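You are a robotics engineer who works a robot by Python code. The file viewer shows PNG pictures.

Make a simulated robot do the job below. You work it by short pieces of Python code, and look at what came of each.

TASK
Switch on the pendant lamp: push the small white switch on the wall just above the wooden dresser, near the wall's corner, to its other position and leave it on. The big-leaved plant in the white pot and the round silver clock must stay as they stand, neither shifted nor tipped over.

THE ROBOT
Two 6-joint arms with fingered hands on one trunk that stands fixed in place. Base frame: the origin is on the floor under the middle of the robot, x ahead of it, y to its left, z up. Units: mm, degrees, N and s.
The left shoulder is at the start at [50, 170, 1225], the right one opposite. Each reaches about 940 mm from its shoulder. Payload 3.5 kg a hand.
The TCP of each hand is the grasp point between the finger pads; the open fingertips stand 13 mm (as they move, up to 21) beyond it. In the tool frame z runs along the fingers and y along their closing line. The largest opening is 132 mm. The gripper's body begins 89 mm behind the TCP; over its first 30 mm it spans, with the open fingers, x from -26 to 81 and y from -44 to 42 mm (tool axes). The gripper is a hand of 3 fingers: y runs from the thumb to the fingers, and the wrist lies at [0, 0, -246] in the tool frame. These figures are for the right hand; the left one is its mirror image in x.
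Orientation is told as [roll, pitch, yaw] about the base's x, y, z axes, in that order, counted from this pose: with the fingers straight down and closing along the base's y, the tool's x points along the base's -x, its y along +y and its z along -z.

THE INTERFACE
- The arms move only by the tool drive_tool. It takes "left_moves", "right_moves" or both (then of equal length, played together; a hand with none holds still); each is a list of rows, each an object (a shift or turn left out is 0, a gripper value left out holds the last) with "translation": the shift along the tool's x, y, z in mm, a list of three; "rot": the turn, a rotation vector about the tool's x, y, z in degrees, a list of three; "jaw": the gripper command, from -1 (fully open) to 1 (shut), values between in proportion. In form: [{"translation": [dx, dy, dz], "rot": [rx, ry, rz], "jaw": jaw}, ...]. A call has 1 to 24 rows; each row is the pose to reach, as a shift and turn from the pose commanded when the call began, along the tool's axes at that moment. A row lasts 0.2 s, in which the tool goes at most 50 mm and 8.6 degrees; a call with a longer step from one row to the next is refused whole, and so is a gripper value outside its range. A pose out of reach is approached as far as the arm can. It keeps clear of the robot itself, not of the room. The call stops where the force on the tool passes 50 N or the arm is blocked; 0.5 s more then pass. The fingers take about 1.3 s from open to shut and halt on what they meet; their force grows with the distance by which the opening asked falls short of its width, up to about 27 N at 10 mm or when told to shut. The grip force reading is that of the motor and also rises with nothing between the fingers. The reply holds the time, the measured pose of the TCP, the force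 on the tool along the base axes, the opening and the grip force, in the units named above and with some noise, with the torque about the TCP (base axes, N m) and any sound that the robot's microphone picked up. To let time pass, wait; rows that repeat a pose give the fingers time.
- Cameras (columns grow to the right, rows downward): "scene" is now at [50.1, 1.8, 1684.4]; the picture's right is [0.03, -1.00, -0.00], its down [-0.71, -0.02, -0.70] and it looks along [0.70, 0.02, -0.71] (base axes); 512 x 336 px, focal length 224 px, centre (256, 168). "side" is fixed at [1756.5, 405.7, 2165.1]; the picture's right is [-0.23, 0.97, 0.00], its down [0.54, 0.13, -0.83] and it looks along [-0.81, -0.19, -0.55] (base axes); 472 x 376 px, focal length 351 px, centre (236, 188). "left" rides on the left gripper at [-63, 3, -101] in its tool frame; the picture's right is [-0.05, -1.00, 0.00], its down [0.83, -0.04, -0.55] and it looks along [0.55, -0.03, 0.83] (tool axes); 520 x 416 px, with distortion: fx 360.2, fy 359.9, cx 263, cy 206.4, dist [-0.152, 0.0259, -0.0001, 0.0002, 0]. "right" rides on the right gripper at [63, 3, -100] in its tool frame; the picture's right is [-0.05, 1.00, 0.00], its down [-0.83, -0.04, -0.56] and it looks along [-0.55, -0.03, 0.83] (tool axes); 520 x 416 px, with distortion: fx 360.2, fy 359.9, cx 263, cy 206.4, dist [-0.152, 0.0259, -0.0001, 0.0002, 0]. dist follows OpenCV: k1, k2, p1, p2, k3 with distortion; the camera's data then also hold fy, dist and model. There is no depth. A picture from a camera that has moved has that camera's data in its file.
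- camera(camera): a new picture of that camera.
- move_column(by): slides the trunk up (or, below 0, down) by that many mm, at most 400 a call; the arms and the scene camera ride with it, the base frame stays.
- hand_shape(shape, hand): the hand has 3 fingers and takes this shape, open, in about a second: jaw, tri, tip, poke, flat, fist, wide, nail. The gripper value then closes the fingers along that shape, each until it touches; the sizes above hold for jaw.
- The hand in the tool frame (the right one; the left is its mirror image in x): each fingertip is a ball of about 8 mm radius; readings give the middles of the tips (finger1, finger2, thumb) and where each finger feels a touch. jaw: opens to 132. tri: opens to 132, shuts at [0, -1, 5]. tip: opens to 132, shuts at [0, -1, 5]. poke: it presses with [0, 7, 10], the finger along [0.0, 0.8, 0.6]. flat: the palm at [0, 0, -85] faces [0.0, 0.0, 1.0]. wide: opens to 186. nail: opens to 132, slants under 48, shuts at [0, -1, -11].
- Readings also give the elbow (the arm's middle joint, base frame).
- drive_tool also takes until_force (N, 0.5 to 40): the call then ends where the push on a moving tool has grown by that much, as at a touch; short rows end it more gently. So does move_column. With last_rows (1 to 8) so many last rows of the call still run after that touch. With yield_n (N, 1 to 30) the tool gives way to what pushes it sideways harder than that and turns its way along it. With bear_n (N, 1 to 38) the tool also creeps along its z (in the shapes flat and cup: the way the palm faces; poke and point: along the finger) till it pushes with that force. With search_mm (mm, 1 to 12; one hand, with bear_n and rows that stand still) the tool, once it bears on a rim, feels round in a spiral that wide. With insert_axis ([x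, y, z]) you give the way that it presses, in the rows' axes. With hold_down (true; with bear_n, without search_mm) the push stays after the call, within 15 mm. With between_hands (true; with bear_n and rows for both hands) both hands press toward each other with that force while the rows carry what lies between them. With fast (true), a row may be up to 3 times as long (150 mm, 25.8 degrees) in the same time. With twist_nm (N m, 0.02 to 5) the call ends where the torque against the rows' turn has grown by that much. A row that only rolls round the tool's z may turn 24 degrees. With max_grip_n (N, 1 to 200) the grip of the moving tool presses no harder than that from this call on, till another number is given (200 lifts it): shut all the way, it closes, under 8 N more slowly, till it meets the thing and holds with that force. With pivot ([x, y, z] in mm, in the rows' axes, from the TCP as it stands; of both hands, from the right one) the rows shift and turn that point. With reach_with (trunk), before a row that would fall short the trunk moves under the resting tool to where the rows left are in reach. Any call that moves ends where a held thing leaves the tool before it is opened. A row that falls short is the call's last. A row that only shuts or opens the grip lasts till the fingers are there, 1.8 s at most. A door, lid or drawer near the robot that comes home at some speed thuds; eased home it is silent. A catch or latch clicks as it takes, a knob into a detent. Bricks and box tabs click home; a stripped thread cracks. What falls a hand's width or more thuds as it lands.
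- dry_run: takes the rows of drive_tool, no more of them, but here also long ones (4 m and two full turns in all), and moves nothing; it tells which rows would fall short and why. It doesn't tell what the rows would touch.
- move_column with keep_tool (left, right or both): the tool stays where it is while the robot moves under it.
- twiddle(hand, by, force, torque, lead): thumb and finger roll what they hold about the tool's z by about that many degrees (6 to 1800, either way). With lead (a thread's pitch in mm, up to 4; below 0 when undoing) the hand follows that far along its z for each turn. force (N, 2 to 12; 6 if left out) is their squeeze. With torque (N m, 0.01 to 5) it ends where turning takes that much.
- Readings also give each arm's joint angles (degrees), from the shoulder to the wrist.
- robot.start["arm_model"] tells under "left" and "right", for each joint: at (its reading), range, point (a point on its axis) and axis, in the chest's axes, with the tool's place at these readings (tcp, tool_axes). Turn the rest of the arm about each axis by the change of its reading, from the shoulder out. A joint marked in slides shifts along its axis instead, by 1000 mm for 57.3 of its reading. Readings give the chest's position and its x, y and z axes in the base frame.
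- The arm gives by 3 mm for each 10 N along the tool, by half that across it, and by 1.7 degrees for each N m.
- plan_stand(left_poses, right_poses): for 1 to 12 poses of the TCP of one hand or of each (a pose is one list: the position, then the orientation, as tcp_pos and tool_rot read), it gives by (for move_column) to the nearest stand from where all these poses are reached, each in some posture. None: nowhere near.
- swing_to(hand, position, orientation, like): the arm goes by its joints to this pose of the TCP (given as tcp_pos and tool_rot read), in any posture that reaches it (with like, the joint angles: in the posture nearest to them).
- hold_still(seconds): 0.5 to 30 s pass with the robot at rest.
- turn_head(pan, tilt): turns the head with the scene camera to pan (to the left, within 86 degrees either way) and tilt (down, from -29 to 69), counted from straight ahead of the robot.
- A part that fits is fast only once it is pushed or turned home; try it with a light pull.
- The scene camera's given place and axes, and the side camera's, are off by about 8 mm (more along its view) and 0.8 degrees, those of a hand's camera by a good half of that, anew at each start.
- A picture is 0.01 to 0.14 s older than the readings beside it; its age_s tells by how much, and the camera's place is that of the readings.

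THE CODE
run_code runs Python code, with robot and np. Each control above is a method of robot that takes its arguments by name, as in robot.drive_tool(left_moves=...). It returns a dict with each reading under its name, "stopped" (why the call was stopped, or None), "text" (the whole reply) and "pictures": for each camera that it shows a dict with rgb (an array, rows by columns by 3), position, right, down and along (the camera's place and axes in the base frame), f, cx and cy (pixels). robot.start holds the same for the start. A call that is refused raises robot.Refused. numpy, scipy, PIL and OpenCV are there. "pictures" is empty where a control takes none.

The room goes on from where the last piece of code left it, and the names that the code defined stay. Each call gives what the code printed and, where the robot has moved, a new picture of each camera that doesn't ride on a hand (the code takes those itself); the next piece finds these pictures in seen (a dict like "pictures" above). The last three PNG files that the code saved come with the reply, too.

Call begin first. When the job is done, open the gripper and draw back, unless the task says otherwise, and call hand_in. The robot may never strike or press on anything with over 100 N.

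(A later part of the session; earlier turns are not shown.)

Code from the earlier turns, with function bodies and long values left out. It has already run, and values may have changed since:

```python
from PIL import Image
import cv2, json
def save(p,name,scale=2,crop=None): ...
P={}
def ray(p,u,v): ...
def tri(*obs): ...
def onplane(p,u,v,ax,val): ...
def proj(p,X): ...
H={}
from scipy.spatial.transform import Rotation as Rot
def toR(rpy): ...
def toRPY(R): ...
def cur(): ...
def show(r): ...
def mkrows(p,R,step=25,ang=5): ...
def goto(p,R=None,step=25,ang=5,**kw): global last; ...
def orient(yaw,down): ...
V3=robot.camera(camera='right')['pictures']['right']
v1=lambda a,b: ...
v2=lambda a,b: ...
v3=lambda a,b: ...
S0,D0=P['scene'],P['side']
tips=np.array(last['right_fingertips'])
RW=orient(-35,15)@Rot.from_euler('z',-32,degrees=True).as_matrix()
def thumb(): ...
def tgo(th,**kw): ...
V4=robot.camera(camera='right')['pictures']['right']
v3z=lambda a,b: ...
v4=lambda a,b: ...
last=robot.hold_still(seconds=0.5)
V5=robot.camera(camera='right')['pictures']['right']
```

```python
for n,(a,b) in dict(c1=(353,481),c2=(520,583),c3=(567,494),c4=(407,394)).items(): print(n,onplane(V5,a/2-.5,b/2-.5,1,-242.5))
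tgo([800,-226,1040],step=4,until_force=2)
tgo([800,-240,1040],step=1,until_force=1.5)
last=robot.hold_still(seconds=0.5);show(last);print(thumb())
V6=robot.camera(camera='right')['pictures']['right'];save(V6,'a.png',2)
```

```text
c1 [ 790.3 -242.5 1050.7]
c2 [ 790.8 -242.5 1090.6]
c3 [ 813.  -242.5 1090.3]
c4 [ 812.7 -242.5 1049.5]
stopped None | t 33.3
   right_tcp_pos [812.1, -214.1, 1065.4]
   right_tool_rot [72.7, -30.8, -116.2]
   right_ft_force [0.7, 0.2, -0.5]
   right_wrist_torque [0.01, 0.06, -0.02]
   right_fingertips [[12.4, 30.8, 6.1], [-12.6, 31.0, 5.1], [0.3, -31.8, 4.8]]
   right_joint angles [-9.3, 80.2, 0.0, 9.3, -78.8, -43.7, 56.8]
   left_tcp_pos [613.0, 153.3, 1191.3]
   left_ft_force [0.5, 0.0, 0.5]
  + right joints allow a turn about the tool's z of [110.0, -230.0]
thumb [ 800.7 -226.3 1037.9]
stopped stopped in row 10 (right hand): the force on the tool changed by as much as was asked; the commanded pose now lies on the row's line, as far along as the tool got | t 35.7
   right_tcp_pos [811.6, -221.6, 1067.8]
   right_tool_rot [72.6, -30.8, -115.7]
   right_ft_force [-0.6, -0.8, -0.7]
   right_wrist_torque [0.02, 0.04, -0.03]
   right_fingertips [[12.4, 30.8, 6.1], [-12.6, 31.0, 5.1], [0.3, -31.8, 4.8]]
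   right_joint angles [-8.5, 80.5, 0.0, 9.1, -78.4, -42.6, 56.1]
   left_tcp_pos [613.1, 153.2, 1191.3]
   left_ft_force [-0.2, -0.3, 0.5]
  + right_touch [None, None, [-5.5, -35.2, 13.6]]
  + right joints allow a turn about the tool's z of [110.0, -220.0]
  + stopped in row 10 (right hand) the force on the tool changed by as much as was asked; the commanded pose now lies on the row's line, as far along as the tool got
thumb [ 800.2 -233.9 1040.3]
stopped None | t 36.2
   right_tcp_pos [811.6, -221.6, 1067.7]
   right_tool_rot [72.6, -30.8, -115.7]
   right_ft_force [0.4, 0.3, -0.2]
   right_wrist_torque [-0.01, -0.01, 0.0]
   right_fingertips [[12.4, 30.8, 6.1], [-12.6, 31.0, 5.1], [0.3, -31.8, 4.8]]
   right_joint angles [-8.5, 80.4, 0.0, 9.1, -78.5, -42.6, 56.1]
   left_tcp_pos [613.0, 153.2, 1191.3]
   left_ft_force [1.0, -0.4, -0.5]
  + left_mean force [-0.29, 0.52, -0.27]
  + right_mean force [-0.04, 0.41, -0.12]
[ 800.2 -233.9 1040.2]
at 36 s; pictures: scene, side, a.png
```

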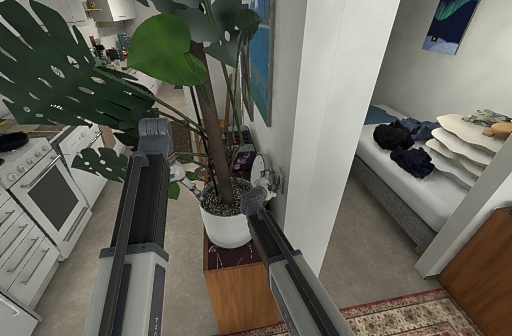

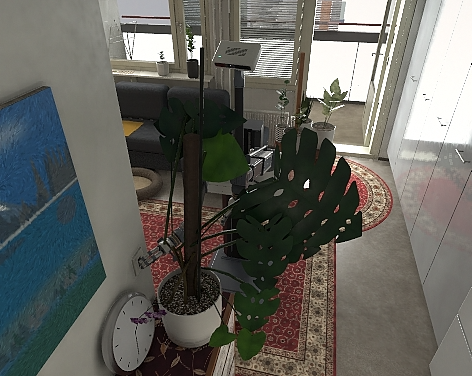

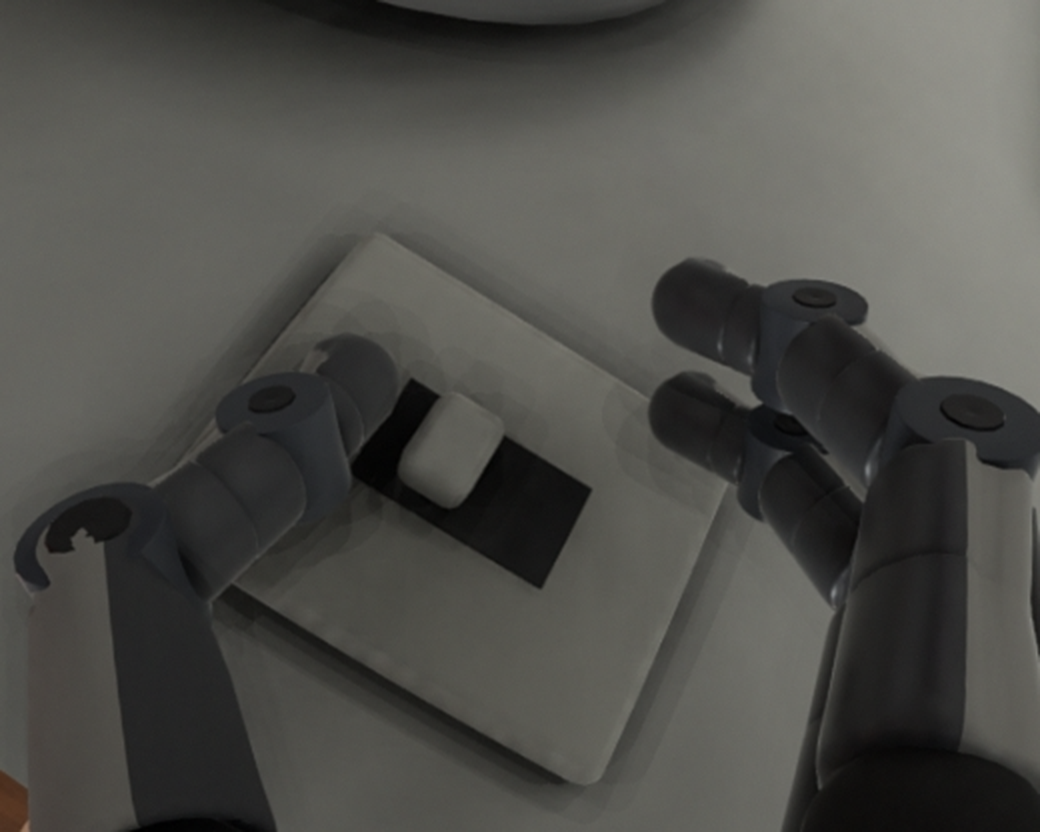

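```python
def rel(d,step=1.5,**kw):
    global last
    p,R=cur();dt=R.T@np.array(d,float);n=int(max(1,np.ceil(np.linalg.norm(d)/step)))
    last=robot.drive_tool(right_moves=[{'translation':(dt*i/n).tolist()} for i in range(1,n+1)],**kw)
    show(last);print('thumb',thumb());return last
rel([0.5,1.2,0])
rel([0,0,20],step=1,until_force=8)
print(last['text'])
V7=robot.camera(camera='right')['pictures']['right'];save(V7,'a.png',2)
```

```text
stopped None | t 36.7
   right_tcp_pos [812.2, -219.4, 1066.3]
   right_tool_rot [72.6, -30.8, -115.7]
   right_ft_force [0.1, 0.1, 0.3]
   right_wrist_torque [0.01, -0.02, 0.0]
   right_fingertips [[12.4, 30.8, 6.1], [-12.6, 31.0, 5.1], [0.3, -31.8, 4.8]]
   right_joint angles [-8.6, 80.4, 0.0, 9.2, -78.6, -42.6, 56.3]
   left_tcp_pos [613.1, 153.3, 1191.2]
   left_ft_force [-0.2, -0.6, -0.2]
  + right joints allow a turn about the tool's z of [110.0, -220.0]
thumb [ 800.8 -231.7 1038.8]
stopped None | t 41.1
   right_tcp_pos [812.7, -219.8, 1088.3]
   right_tool_rot [72.6, -30.8, -115.7]
   right_ft_force [-0.9, 0.0, 1.5]
   right_wrist_torque [0.03, -0.02, -0.03]
   right_fingertips [[12.4, 30.8, 6.1], [-12.6, 31.0, 5.1], [0.3, -31.8, 4.8]]
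   right_joint angles [-8.6, 82.4, 0.0, 9.0, -76.5, -43.0, 53.4]
   left_tcp_pos [613.0, 153.3, 1191.2]
   left_ft_force [0.3, -0.8, 0.2]
  + right joints allow a turn about the tool's z of [120.0, -220.0]
  + heard click
thumb [ 801.3 -232.1 1060.8]
time: 41.1
left_tcp_pos: [613.0, 153.3, 1191.2]
left_tool_rot: [0.0, 0.1, -0.1]
left_ft_force: [0.3, -0.8, 0.2]
left_wrist_torque: [0.0, 0.01, -0.01]
left_gripper_width: 131.8
left_grip_force: 0.0
left_shape: jaw
left_fingertips: [[-11.4, 74.0, 5.6], [12.1, 73.4, 4.0], [0.0, -75.1, 4.2]]
left_joint angles: [-1.9, 110.5, 0.0, 10.3, 0.0, -110.6, 91.9]
left_elbow: [520.7, 152.9, 1399.0]
right_tcp_pos: [812.7, -219.8, 1088.3]
right_tool_rot: [72.6, -30.8, -115.7]
right_ft_force: [-0.9, 0.0, 1.5]
right_wrist_torque: [0.03, -0.02, -0.03]
right_gripper_width: 46.1
right_grip_force: 0.1
right_shape: jaw
right_fingertips: [[12.4, 30.8, 6.1], [-12.6, 31.0, 5.1], [0.3, -31.8, 4.8]]
right_joint angles: [-8.6, 82.4, 0.0, 9.0, -76.5, -43.0, 53.4]
right_elbow: [515.2, -99.0, 1162.5]
right joints allow a turn about the tool's z of: [120.0, -220.0]
trunk travel left (down, up): [-710.0, 0.0]
chest position: [1.9, 0.9, 1228.6]
chest axes: [[1.0, 0.0, -0.0011], [0.0, 1.0, -0.0001], [0.0011, 0.0001, 1.0]]
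head pan, tilt: [-10.0, 35.0]
heard: click
at 41 s; pictures: scene, side, a.png
```

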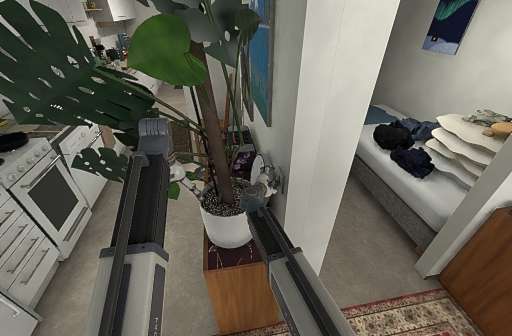

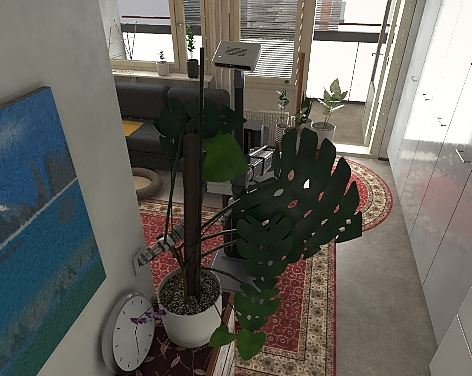

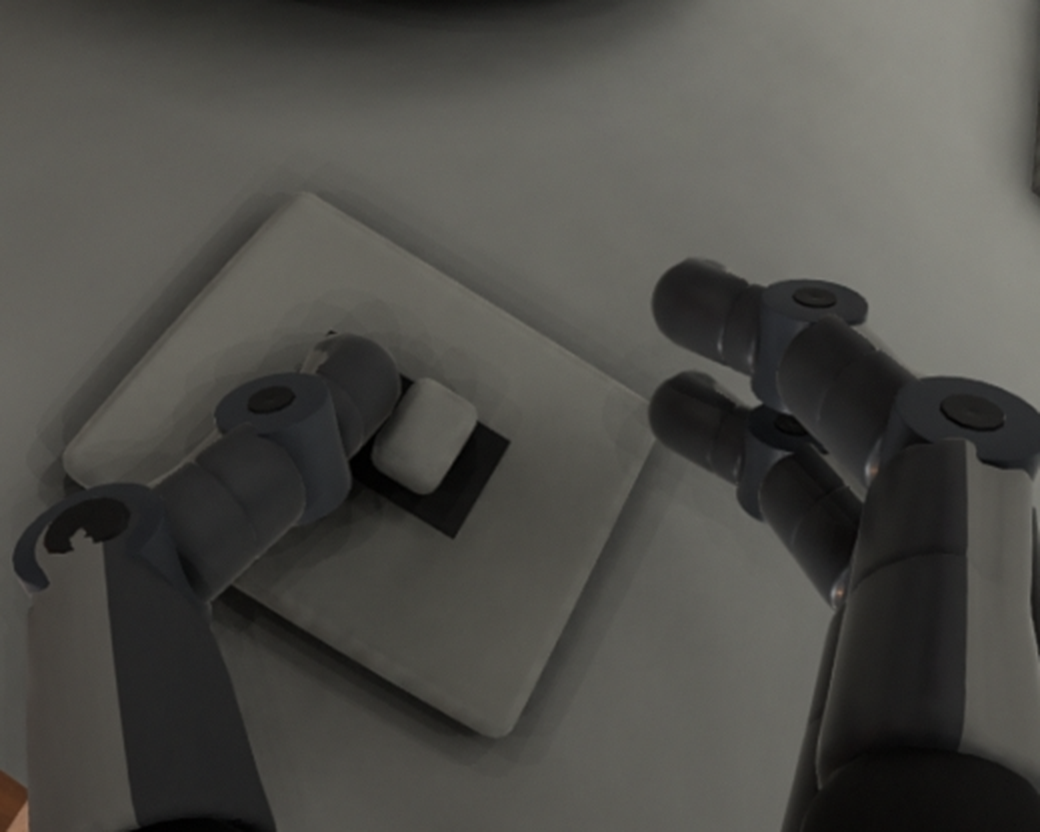

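```python
rel([0,2,-3],step=2)
rel([-2,24,0],step=5,until_force=4)
last=robot.hold_still(seconds=1)
V8=robot.camera(camera='right')['pictures']['right'];save(V8,'a.png',2)
tgo([775,-200,1065],step=8,until_force=4)
goto([725,-170,1110],orient(-15,20),step=8,ang=2.5,until_force=4)
last=robot.hold_still(seconds=0.5)
V9=robot.camera(camera='right')['pictures']['right']
Image.fromarray(np.hstack([V3['rgb'],V9['rgb']]).astype(np.uint8)).resize((1560,624),Image.LANCZOS).save('b.png')
```

```text
stopped None | t 41.9
   right_tcp_pos [813.1, -218.7, 1084.6]
   right_tool_rot [72.7, -30.8, -115.6]
   right_ft_force [-0.8, 0.6, -0.7]
   right_wrist_torque [0.02, -0.01, 0.01]
   right_fingertips [[12.4, 30.8, 6.1], [-12.6, 31.0, 5.1], [0.3, -31.8, 4.8]]
   right_joint angles [-8.8, 82.0, 0.0, 9.1, -76.8, -43.1, 53.9]
   left_tcp_pos [613.0, 153.3, 1191.3]
   left_ft_force [0.6, -0.6, -0.3]
  + right joints allow a turn about the tool's z of [120.0, -220.0]
thumb [ 801.8 -231.  1057.1]
stopped None | t 43.3
   right_tcp_pos [811.1, -194.0, 1086.0]
   right_tool_rot [72.7, -30.8, -115.6]
   right_ft_force [0.0, 0.7, 0.3]
   right_wrist_torque [-0.01, 0.05, 0.02]
   right_fingertips [[12.4, 30.8, 6.1], [-12.6, 31.0, 5.1], [0.3, -31.8, 4.8]]
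   right_joint angles [-11.2, 82.1, 0.0, 9.2, -77.0, -45.5, 54.6]
   left_tcp_pos [613.0, 153.4, 1191.2]
   left_ft_force [-1.0, 0.2, 0.1]
  + right joints allow a turn about the tool's z of [110.0, -220.0]
thumb [ 799.8 -206.3 1058.5]
stopped None | t 45.8
   right_tcp_pos [786.8, -188.2, 1092.1]
   right_tool_rot [72.6, -30.8, -115.7]
   right_ft_force [-0.5, -0.2, 0.6]
   right_wrist_torque [0.01, 0.0, 0.02]
   right_fingertips [[12.4, 30.8, 6.1], [-12.6, 31.0, 5.1], [0.3, -31.8, 4.8]]
   right_joint angles [-12.3, 82.4, 0.0, 7.8, -76.7, -46.6, 54.5]
   left_tcp_pos [613.0, 153.3, 1191.3]
   left_ft_force [-1.1, 0.4, -0.3]
  + right joints allow a turn about the tool's z of [120.0, -220.0]
thumb [ 775.4 -200.5 1064.6]
stopped None | t 49.6
   right_tcp_pos [725.3, -170.0, 1108.7]
   right_tool_rot [69.9, 0.1, -105.5]
   right_ft_force [0.8, 0.6, -1.0]
   right_wrist_torque [-0.03, -0.02, 0.0]
   right_fingertips [[12.4, 30.8, 6.1], [-12.6, 31.0, 5.1], [0.3, -31.8, 4.8]]
   right_joint angles [-7.8, 85.7, 0.0, 2.1, -53.0, -27.5, 58.2]
   left_tcp_pos [613.3, 151.1, 1193.4]
   left_ft_force [-0.2, -0.6, -0.3]
  + right joints allow a turn about the tool's z of [110.0, -230.0]
at 50 s; pictures: scene, side, a.png, b.png
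```

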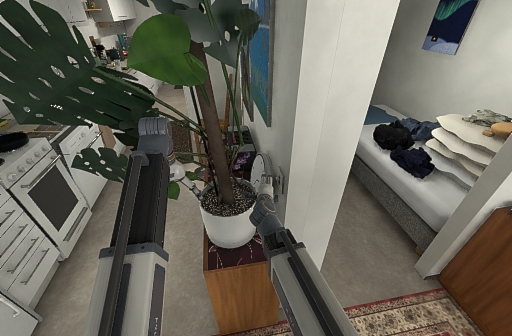

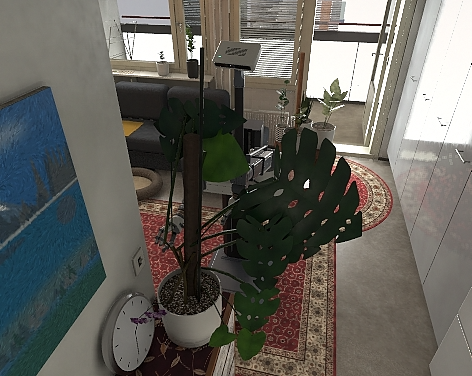

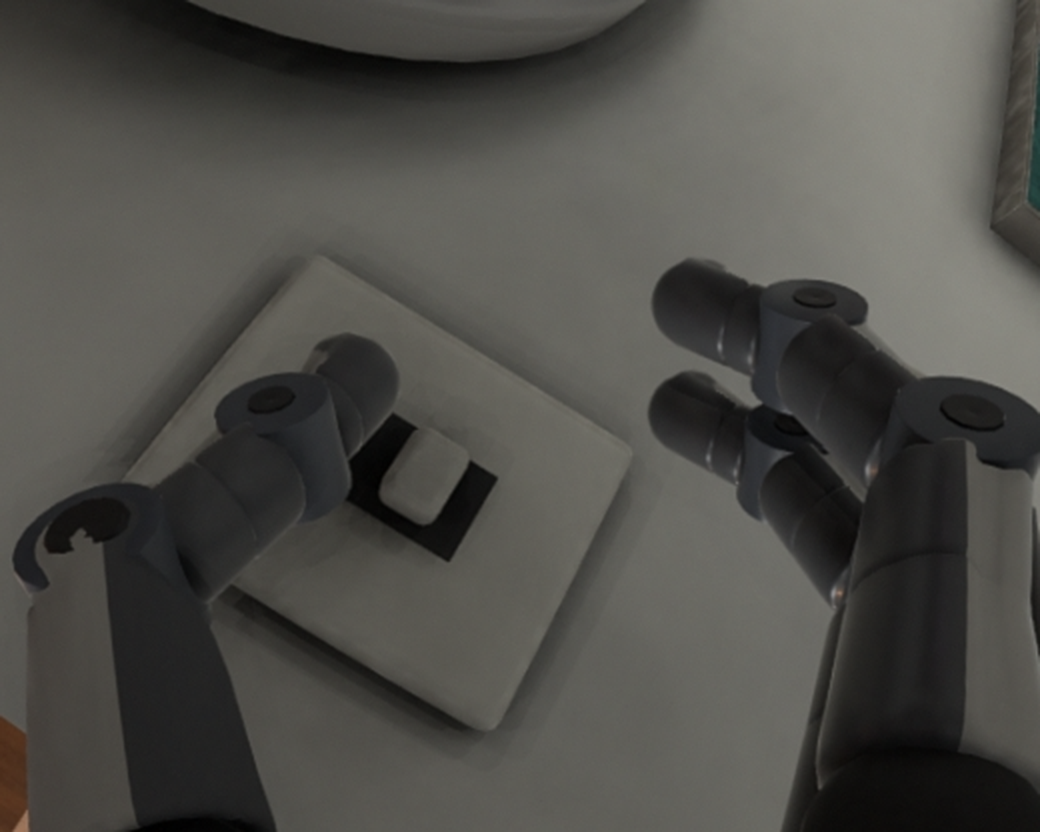

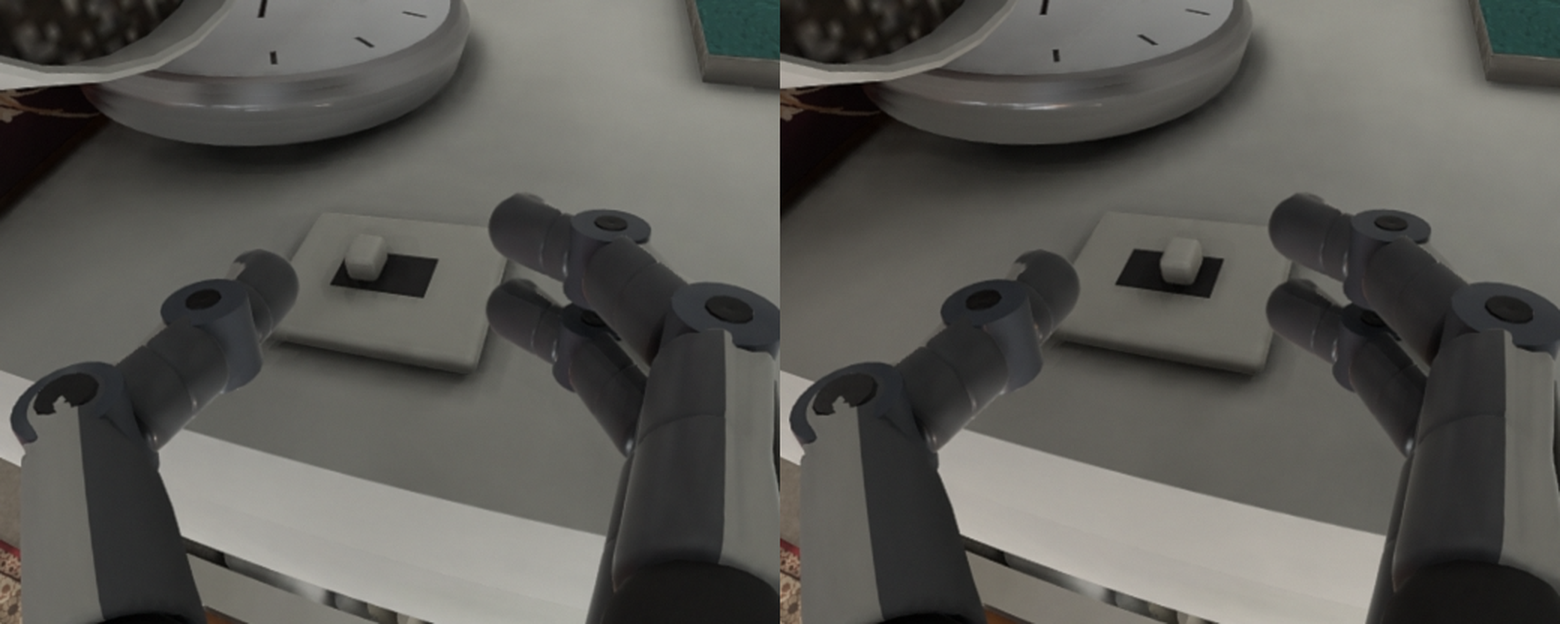

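```python
# knob travel against the slot's middle
print('before knob',onplane(V5,440/2-.5,456/2-.5,1,-230),'slot mid',onplane(V5,461/2-.5,488/2-.5,1,-242.5))
print('after knob',onplane(V8,424/2-.5,477/2-.5,1,-230),'slot top',onplane(V8,497/2-.5,479/2-.5,1,-242.5),onplane(V8,448/2-.5,562/2-.5,1,-242.5))
goto([670,-170,1130],orient(-15,35),step=15,ang=4)
goto([560,-200,1200],orient(0,70),step=20,ang=4)
last=robot.drive_tool(right_moves=[{'jaw':-1}]*4);print(last['right_gripper_width'])
E=[]
for pan,tilt in [(-86,-15),(70,-5)]:
    robot.turn_head(pan=pan,tilt=tilt);E.append(robot.camera(camera='scene')['pictures']['scene'])
Image.fromarray(np.hstack([E[0]['rgb'],E[1]['rgb'],H[1]['rgb']]).astype(np.uint8)).save('a.png')
last=robot.turn_head(pan=1.5,tilt=45.3)
S1=robot.camera(camera='scene')['pictures']['scene'];D1=robot.camera(camera='side')['pictures']['side']
Image.fromarray(np.hstack([D0['rgb'][100:376,80:380],D1['rgb'][100:376,80:380]]).astype(np.uint8)).resize((1500,690),Image.LANCZOS).save('b.png')
Image.fromarray(np.hstack([S0['rgb'][40:240,200:350],S1['rgb'][40:240,200:350]]).astype(np.uint8)).resize((1200,800),Image.LANCZOS).save('c.png')
for n,(x0,y0,x1,y1) in dict(pot=(158,265,225,350),clock=(100,290,156,372),leaf=(240,130,360,270)).items():
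    g=lambda p:cv2.cvtColor(p['rgb'].astype(np.uint8),cv2.COLOR_RGB2GRAY)[y0:y1,x0:x1].astype(np.float32)
    print(n,cv2.phaseCorrelate(g(D0),g(D1)))
```

```text
before knob [ 800.5 -230.  1063.1] slot mid [ 801.3 -242.5 1070.1]
after knob [ 800.5 -230.  1077.1] slot top [ 813.2 -242.5 1090.9] [ 791.1 -242.5 1090.9]
stopped None | t 51.9
   right_tcp_pos [669.7, -170.3, 1130.8]
   right_tool_rot [55.0, 0.2, -104.3]
   right_ft_force [0.4, -0.6, 0.3]
   right_wrist_torque [-0.01, -0.01, 0.02]
   right_fingertips [[12.4, 30.8, 6.1], [-12.6, 31.0, 5.1], [0.3, -31.8, 4.8]]
   right_joint angles [-6.6, 95.9, 0.0, 0.5, -24.3, -45.3, 30.2]
   left_tcp_pos [613.3, 151.1, 1193.4]
   left_ft_force [0.1, 0.7, 0.0]
  + right joints allow a turn about the tool's z of [140.0, -200.0]
stopped None | t 54.5
   right_tcp_pos [559.0, -199.4, 1200.8]
   right_tool_rot [19.7, 0.1, -90.3]
   right_ft_force [0.5, 0.1, -0.3]
   right_wrist_torque [0.0, 0.02, 0.01]
   right_fingertips [[12.4, 30.8, 6.1], [-12.6, 31.0, 5.1], [0.3, -31.8, 4.8]]
   right_joint angles [3.9, 115.7, 0.0, 3.0, 1.2, -95.9, -3.1]
   left_tcp_pos [613.2, 151.0, 1193.5]
   left_ft_force [-0.2, -0.3, 0.0]
  + right joints allow a turn about the tool's z of [170.0, -170.0]
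131.3
pot ((-0.017657503929626728, -0.002227012573456477), 0.9906552116076152)
clock ((-0.005287293199597087, 0.002909009862101186), 1.0100614104889056)
leaf ((0.0376322074801152, -0.05678120279475252), 1.0016503616615577)
at 63 s; pictures: scene, side, a.png, b.png, c.png
```

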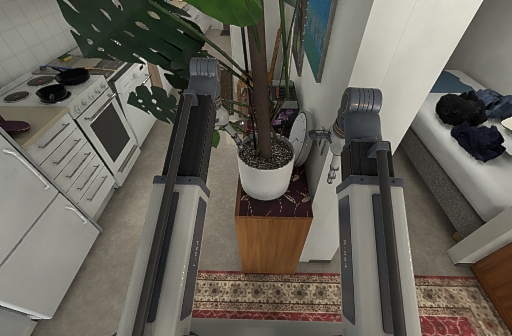

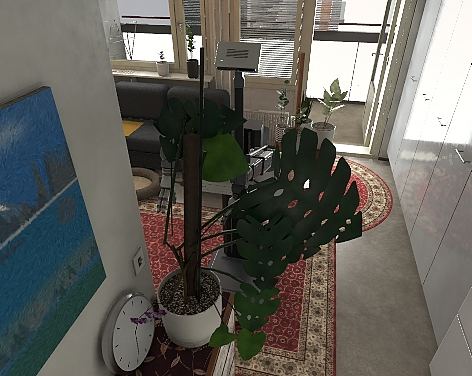

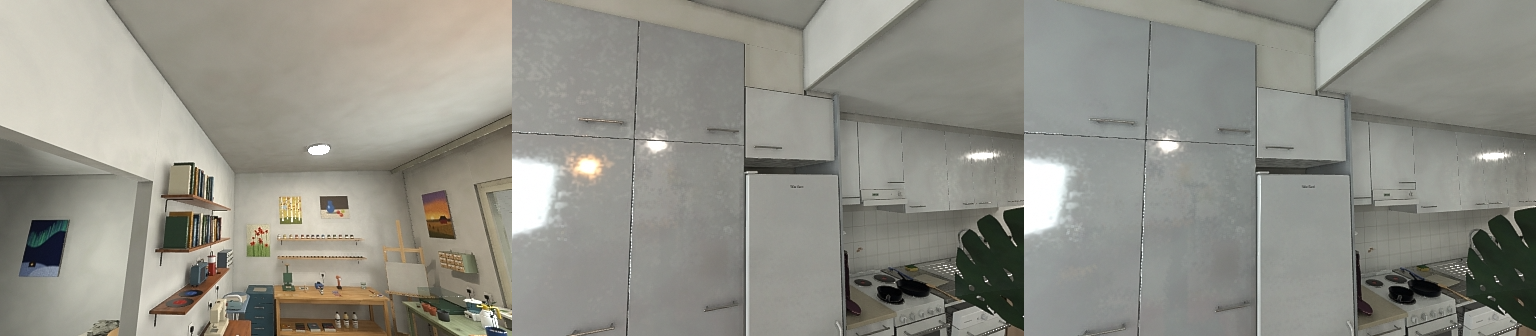

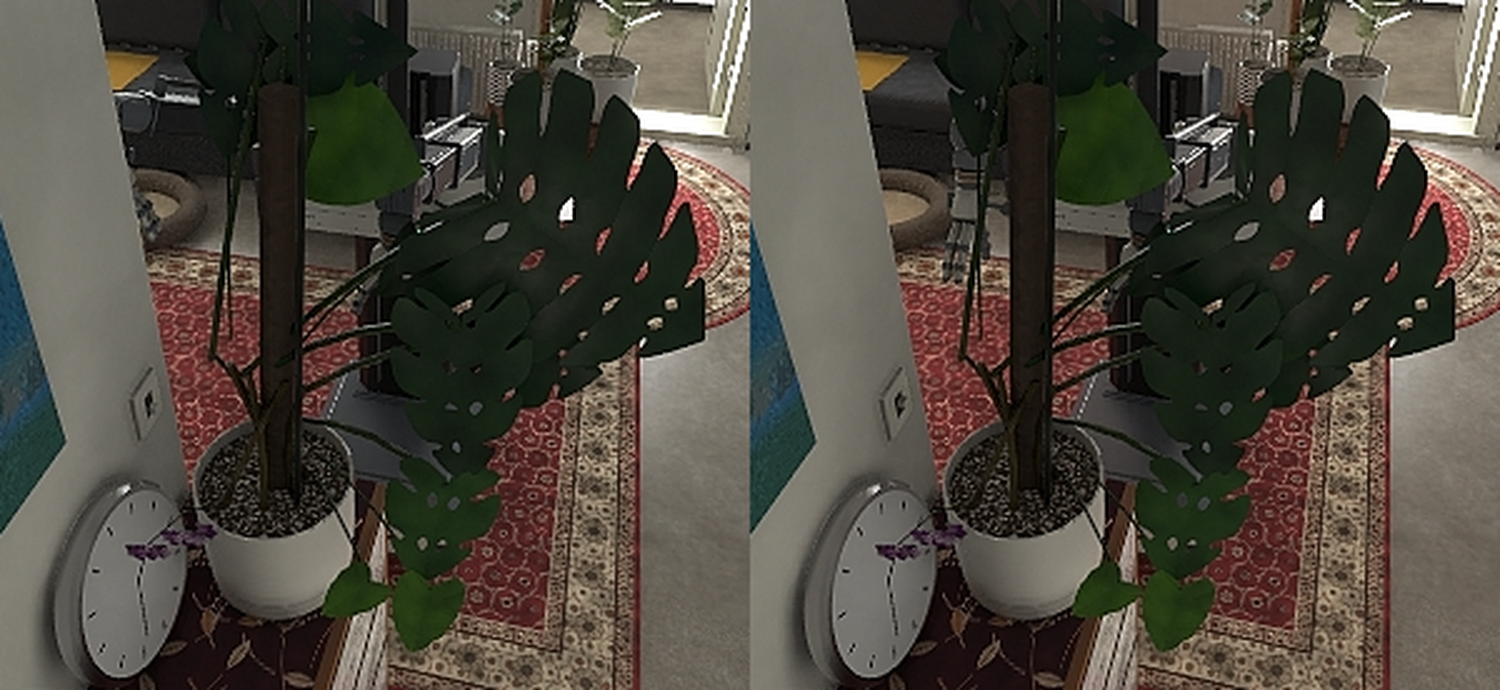

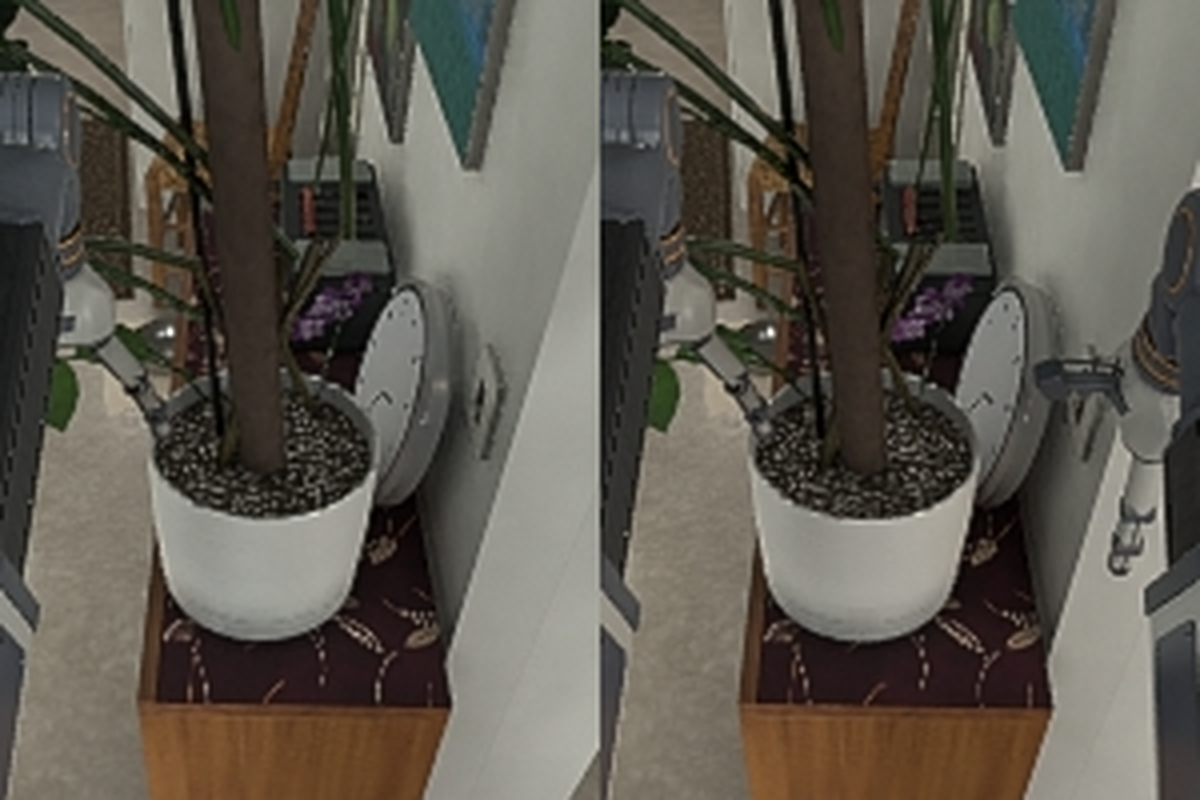

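Request:
hand_in()

```text
Handed in.
```

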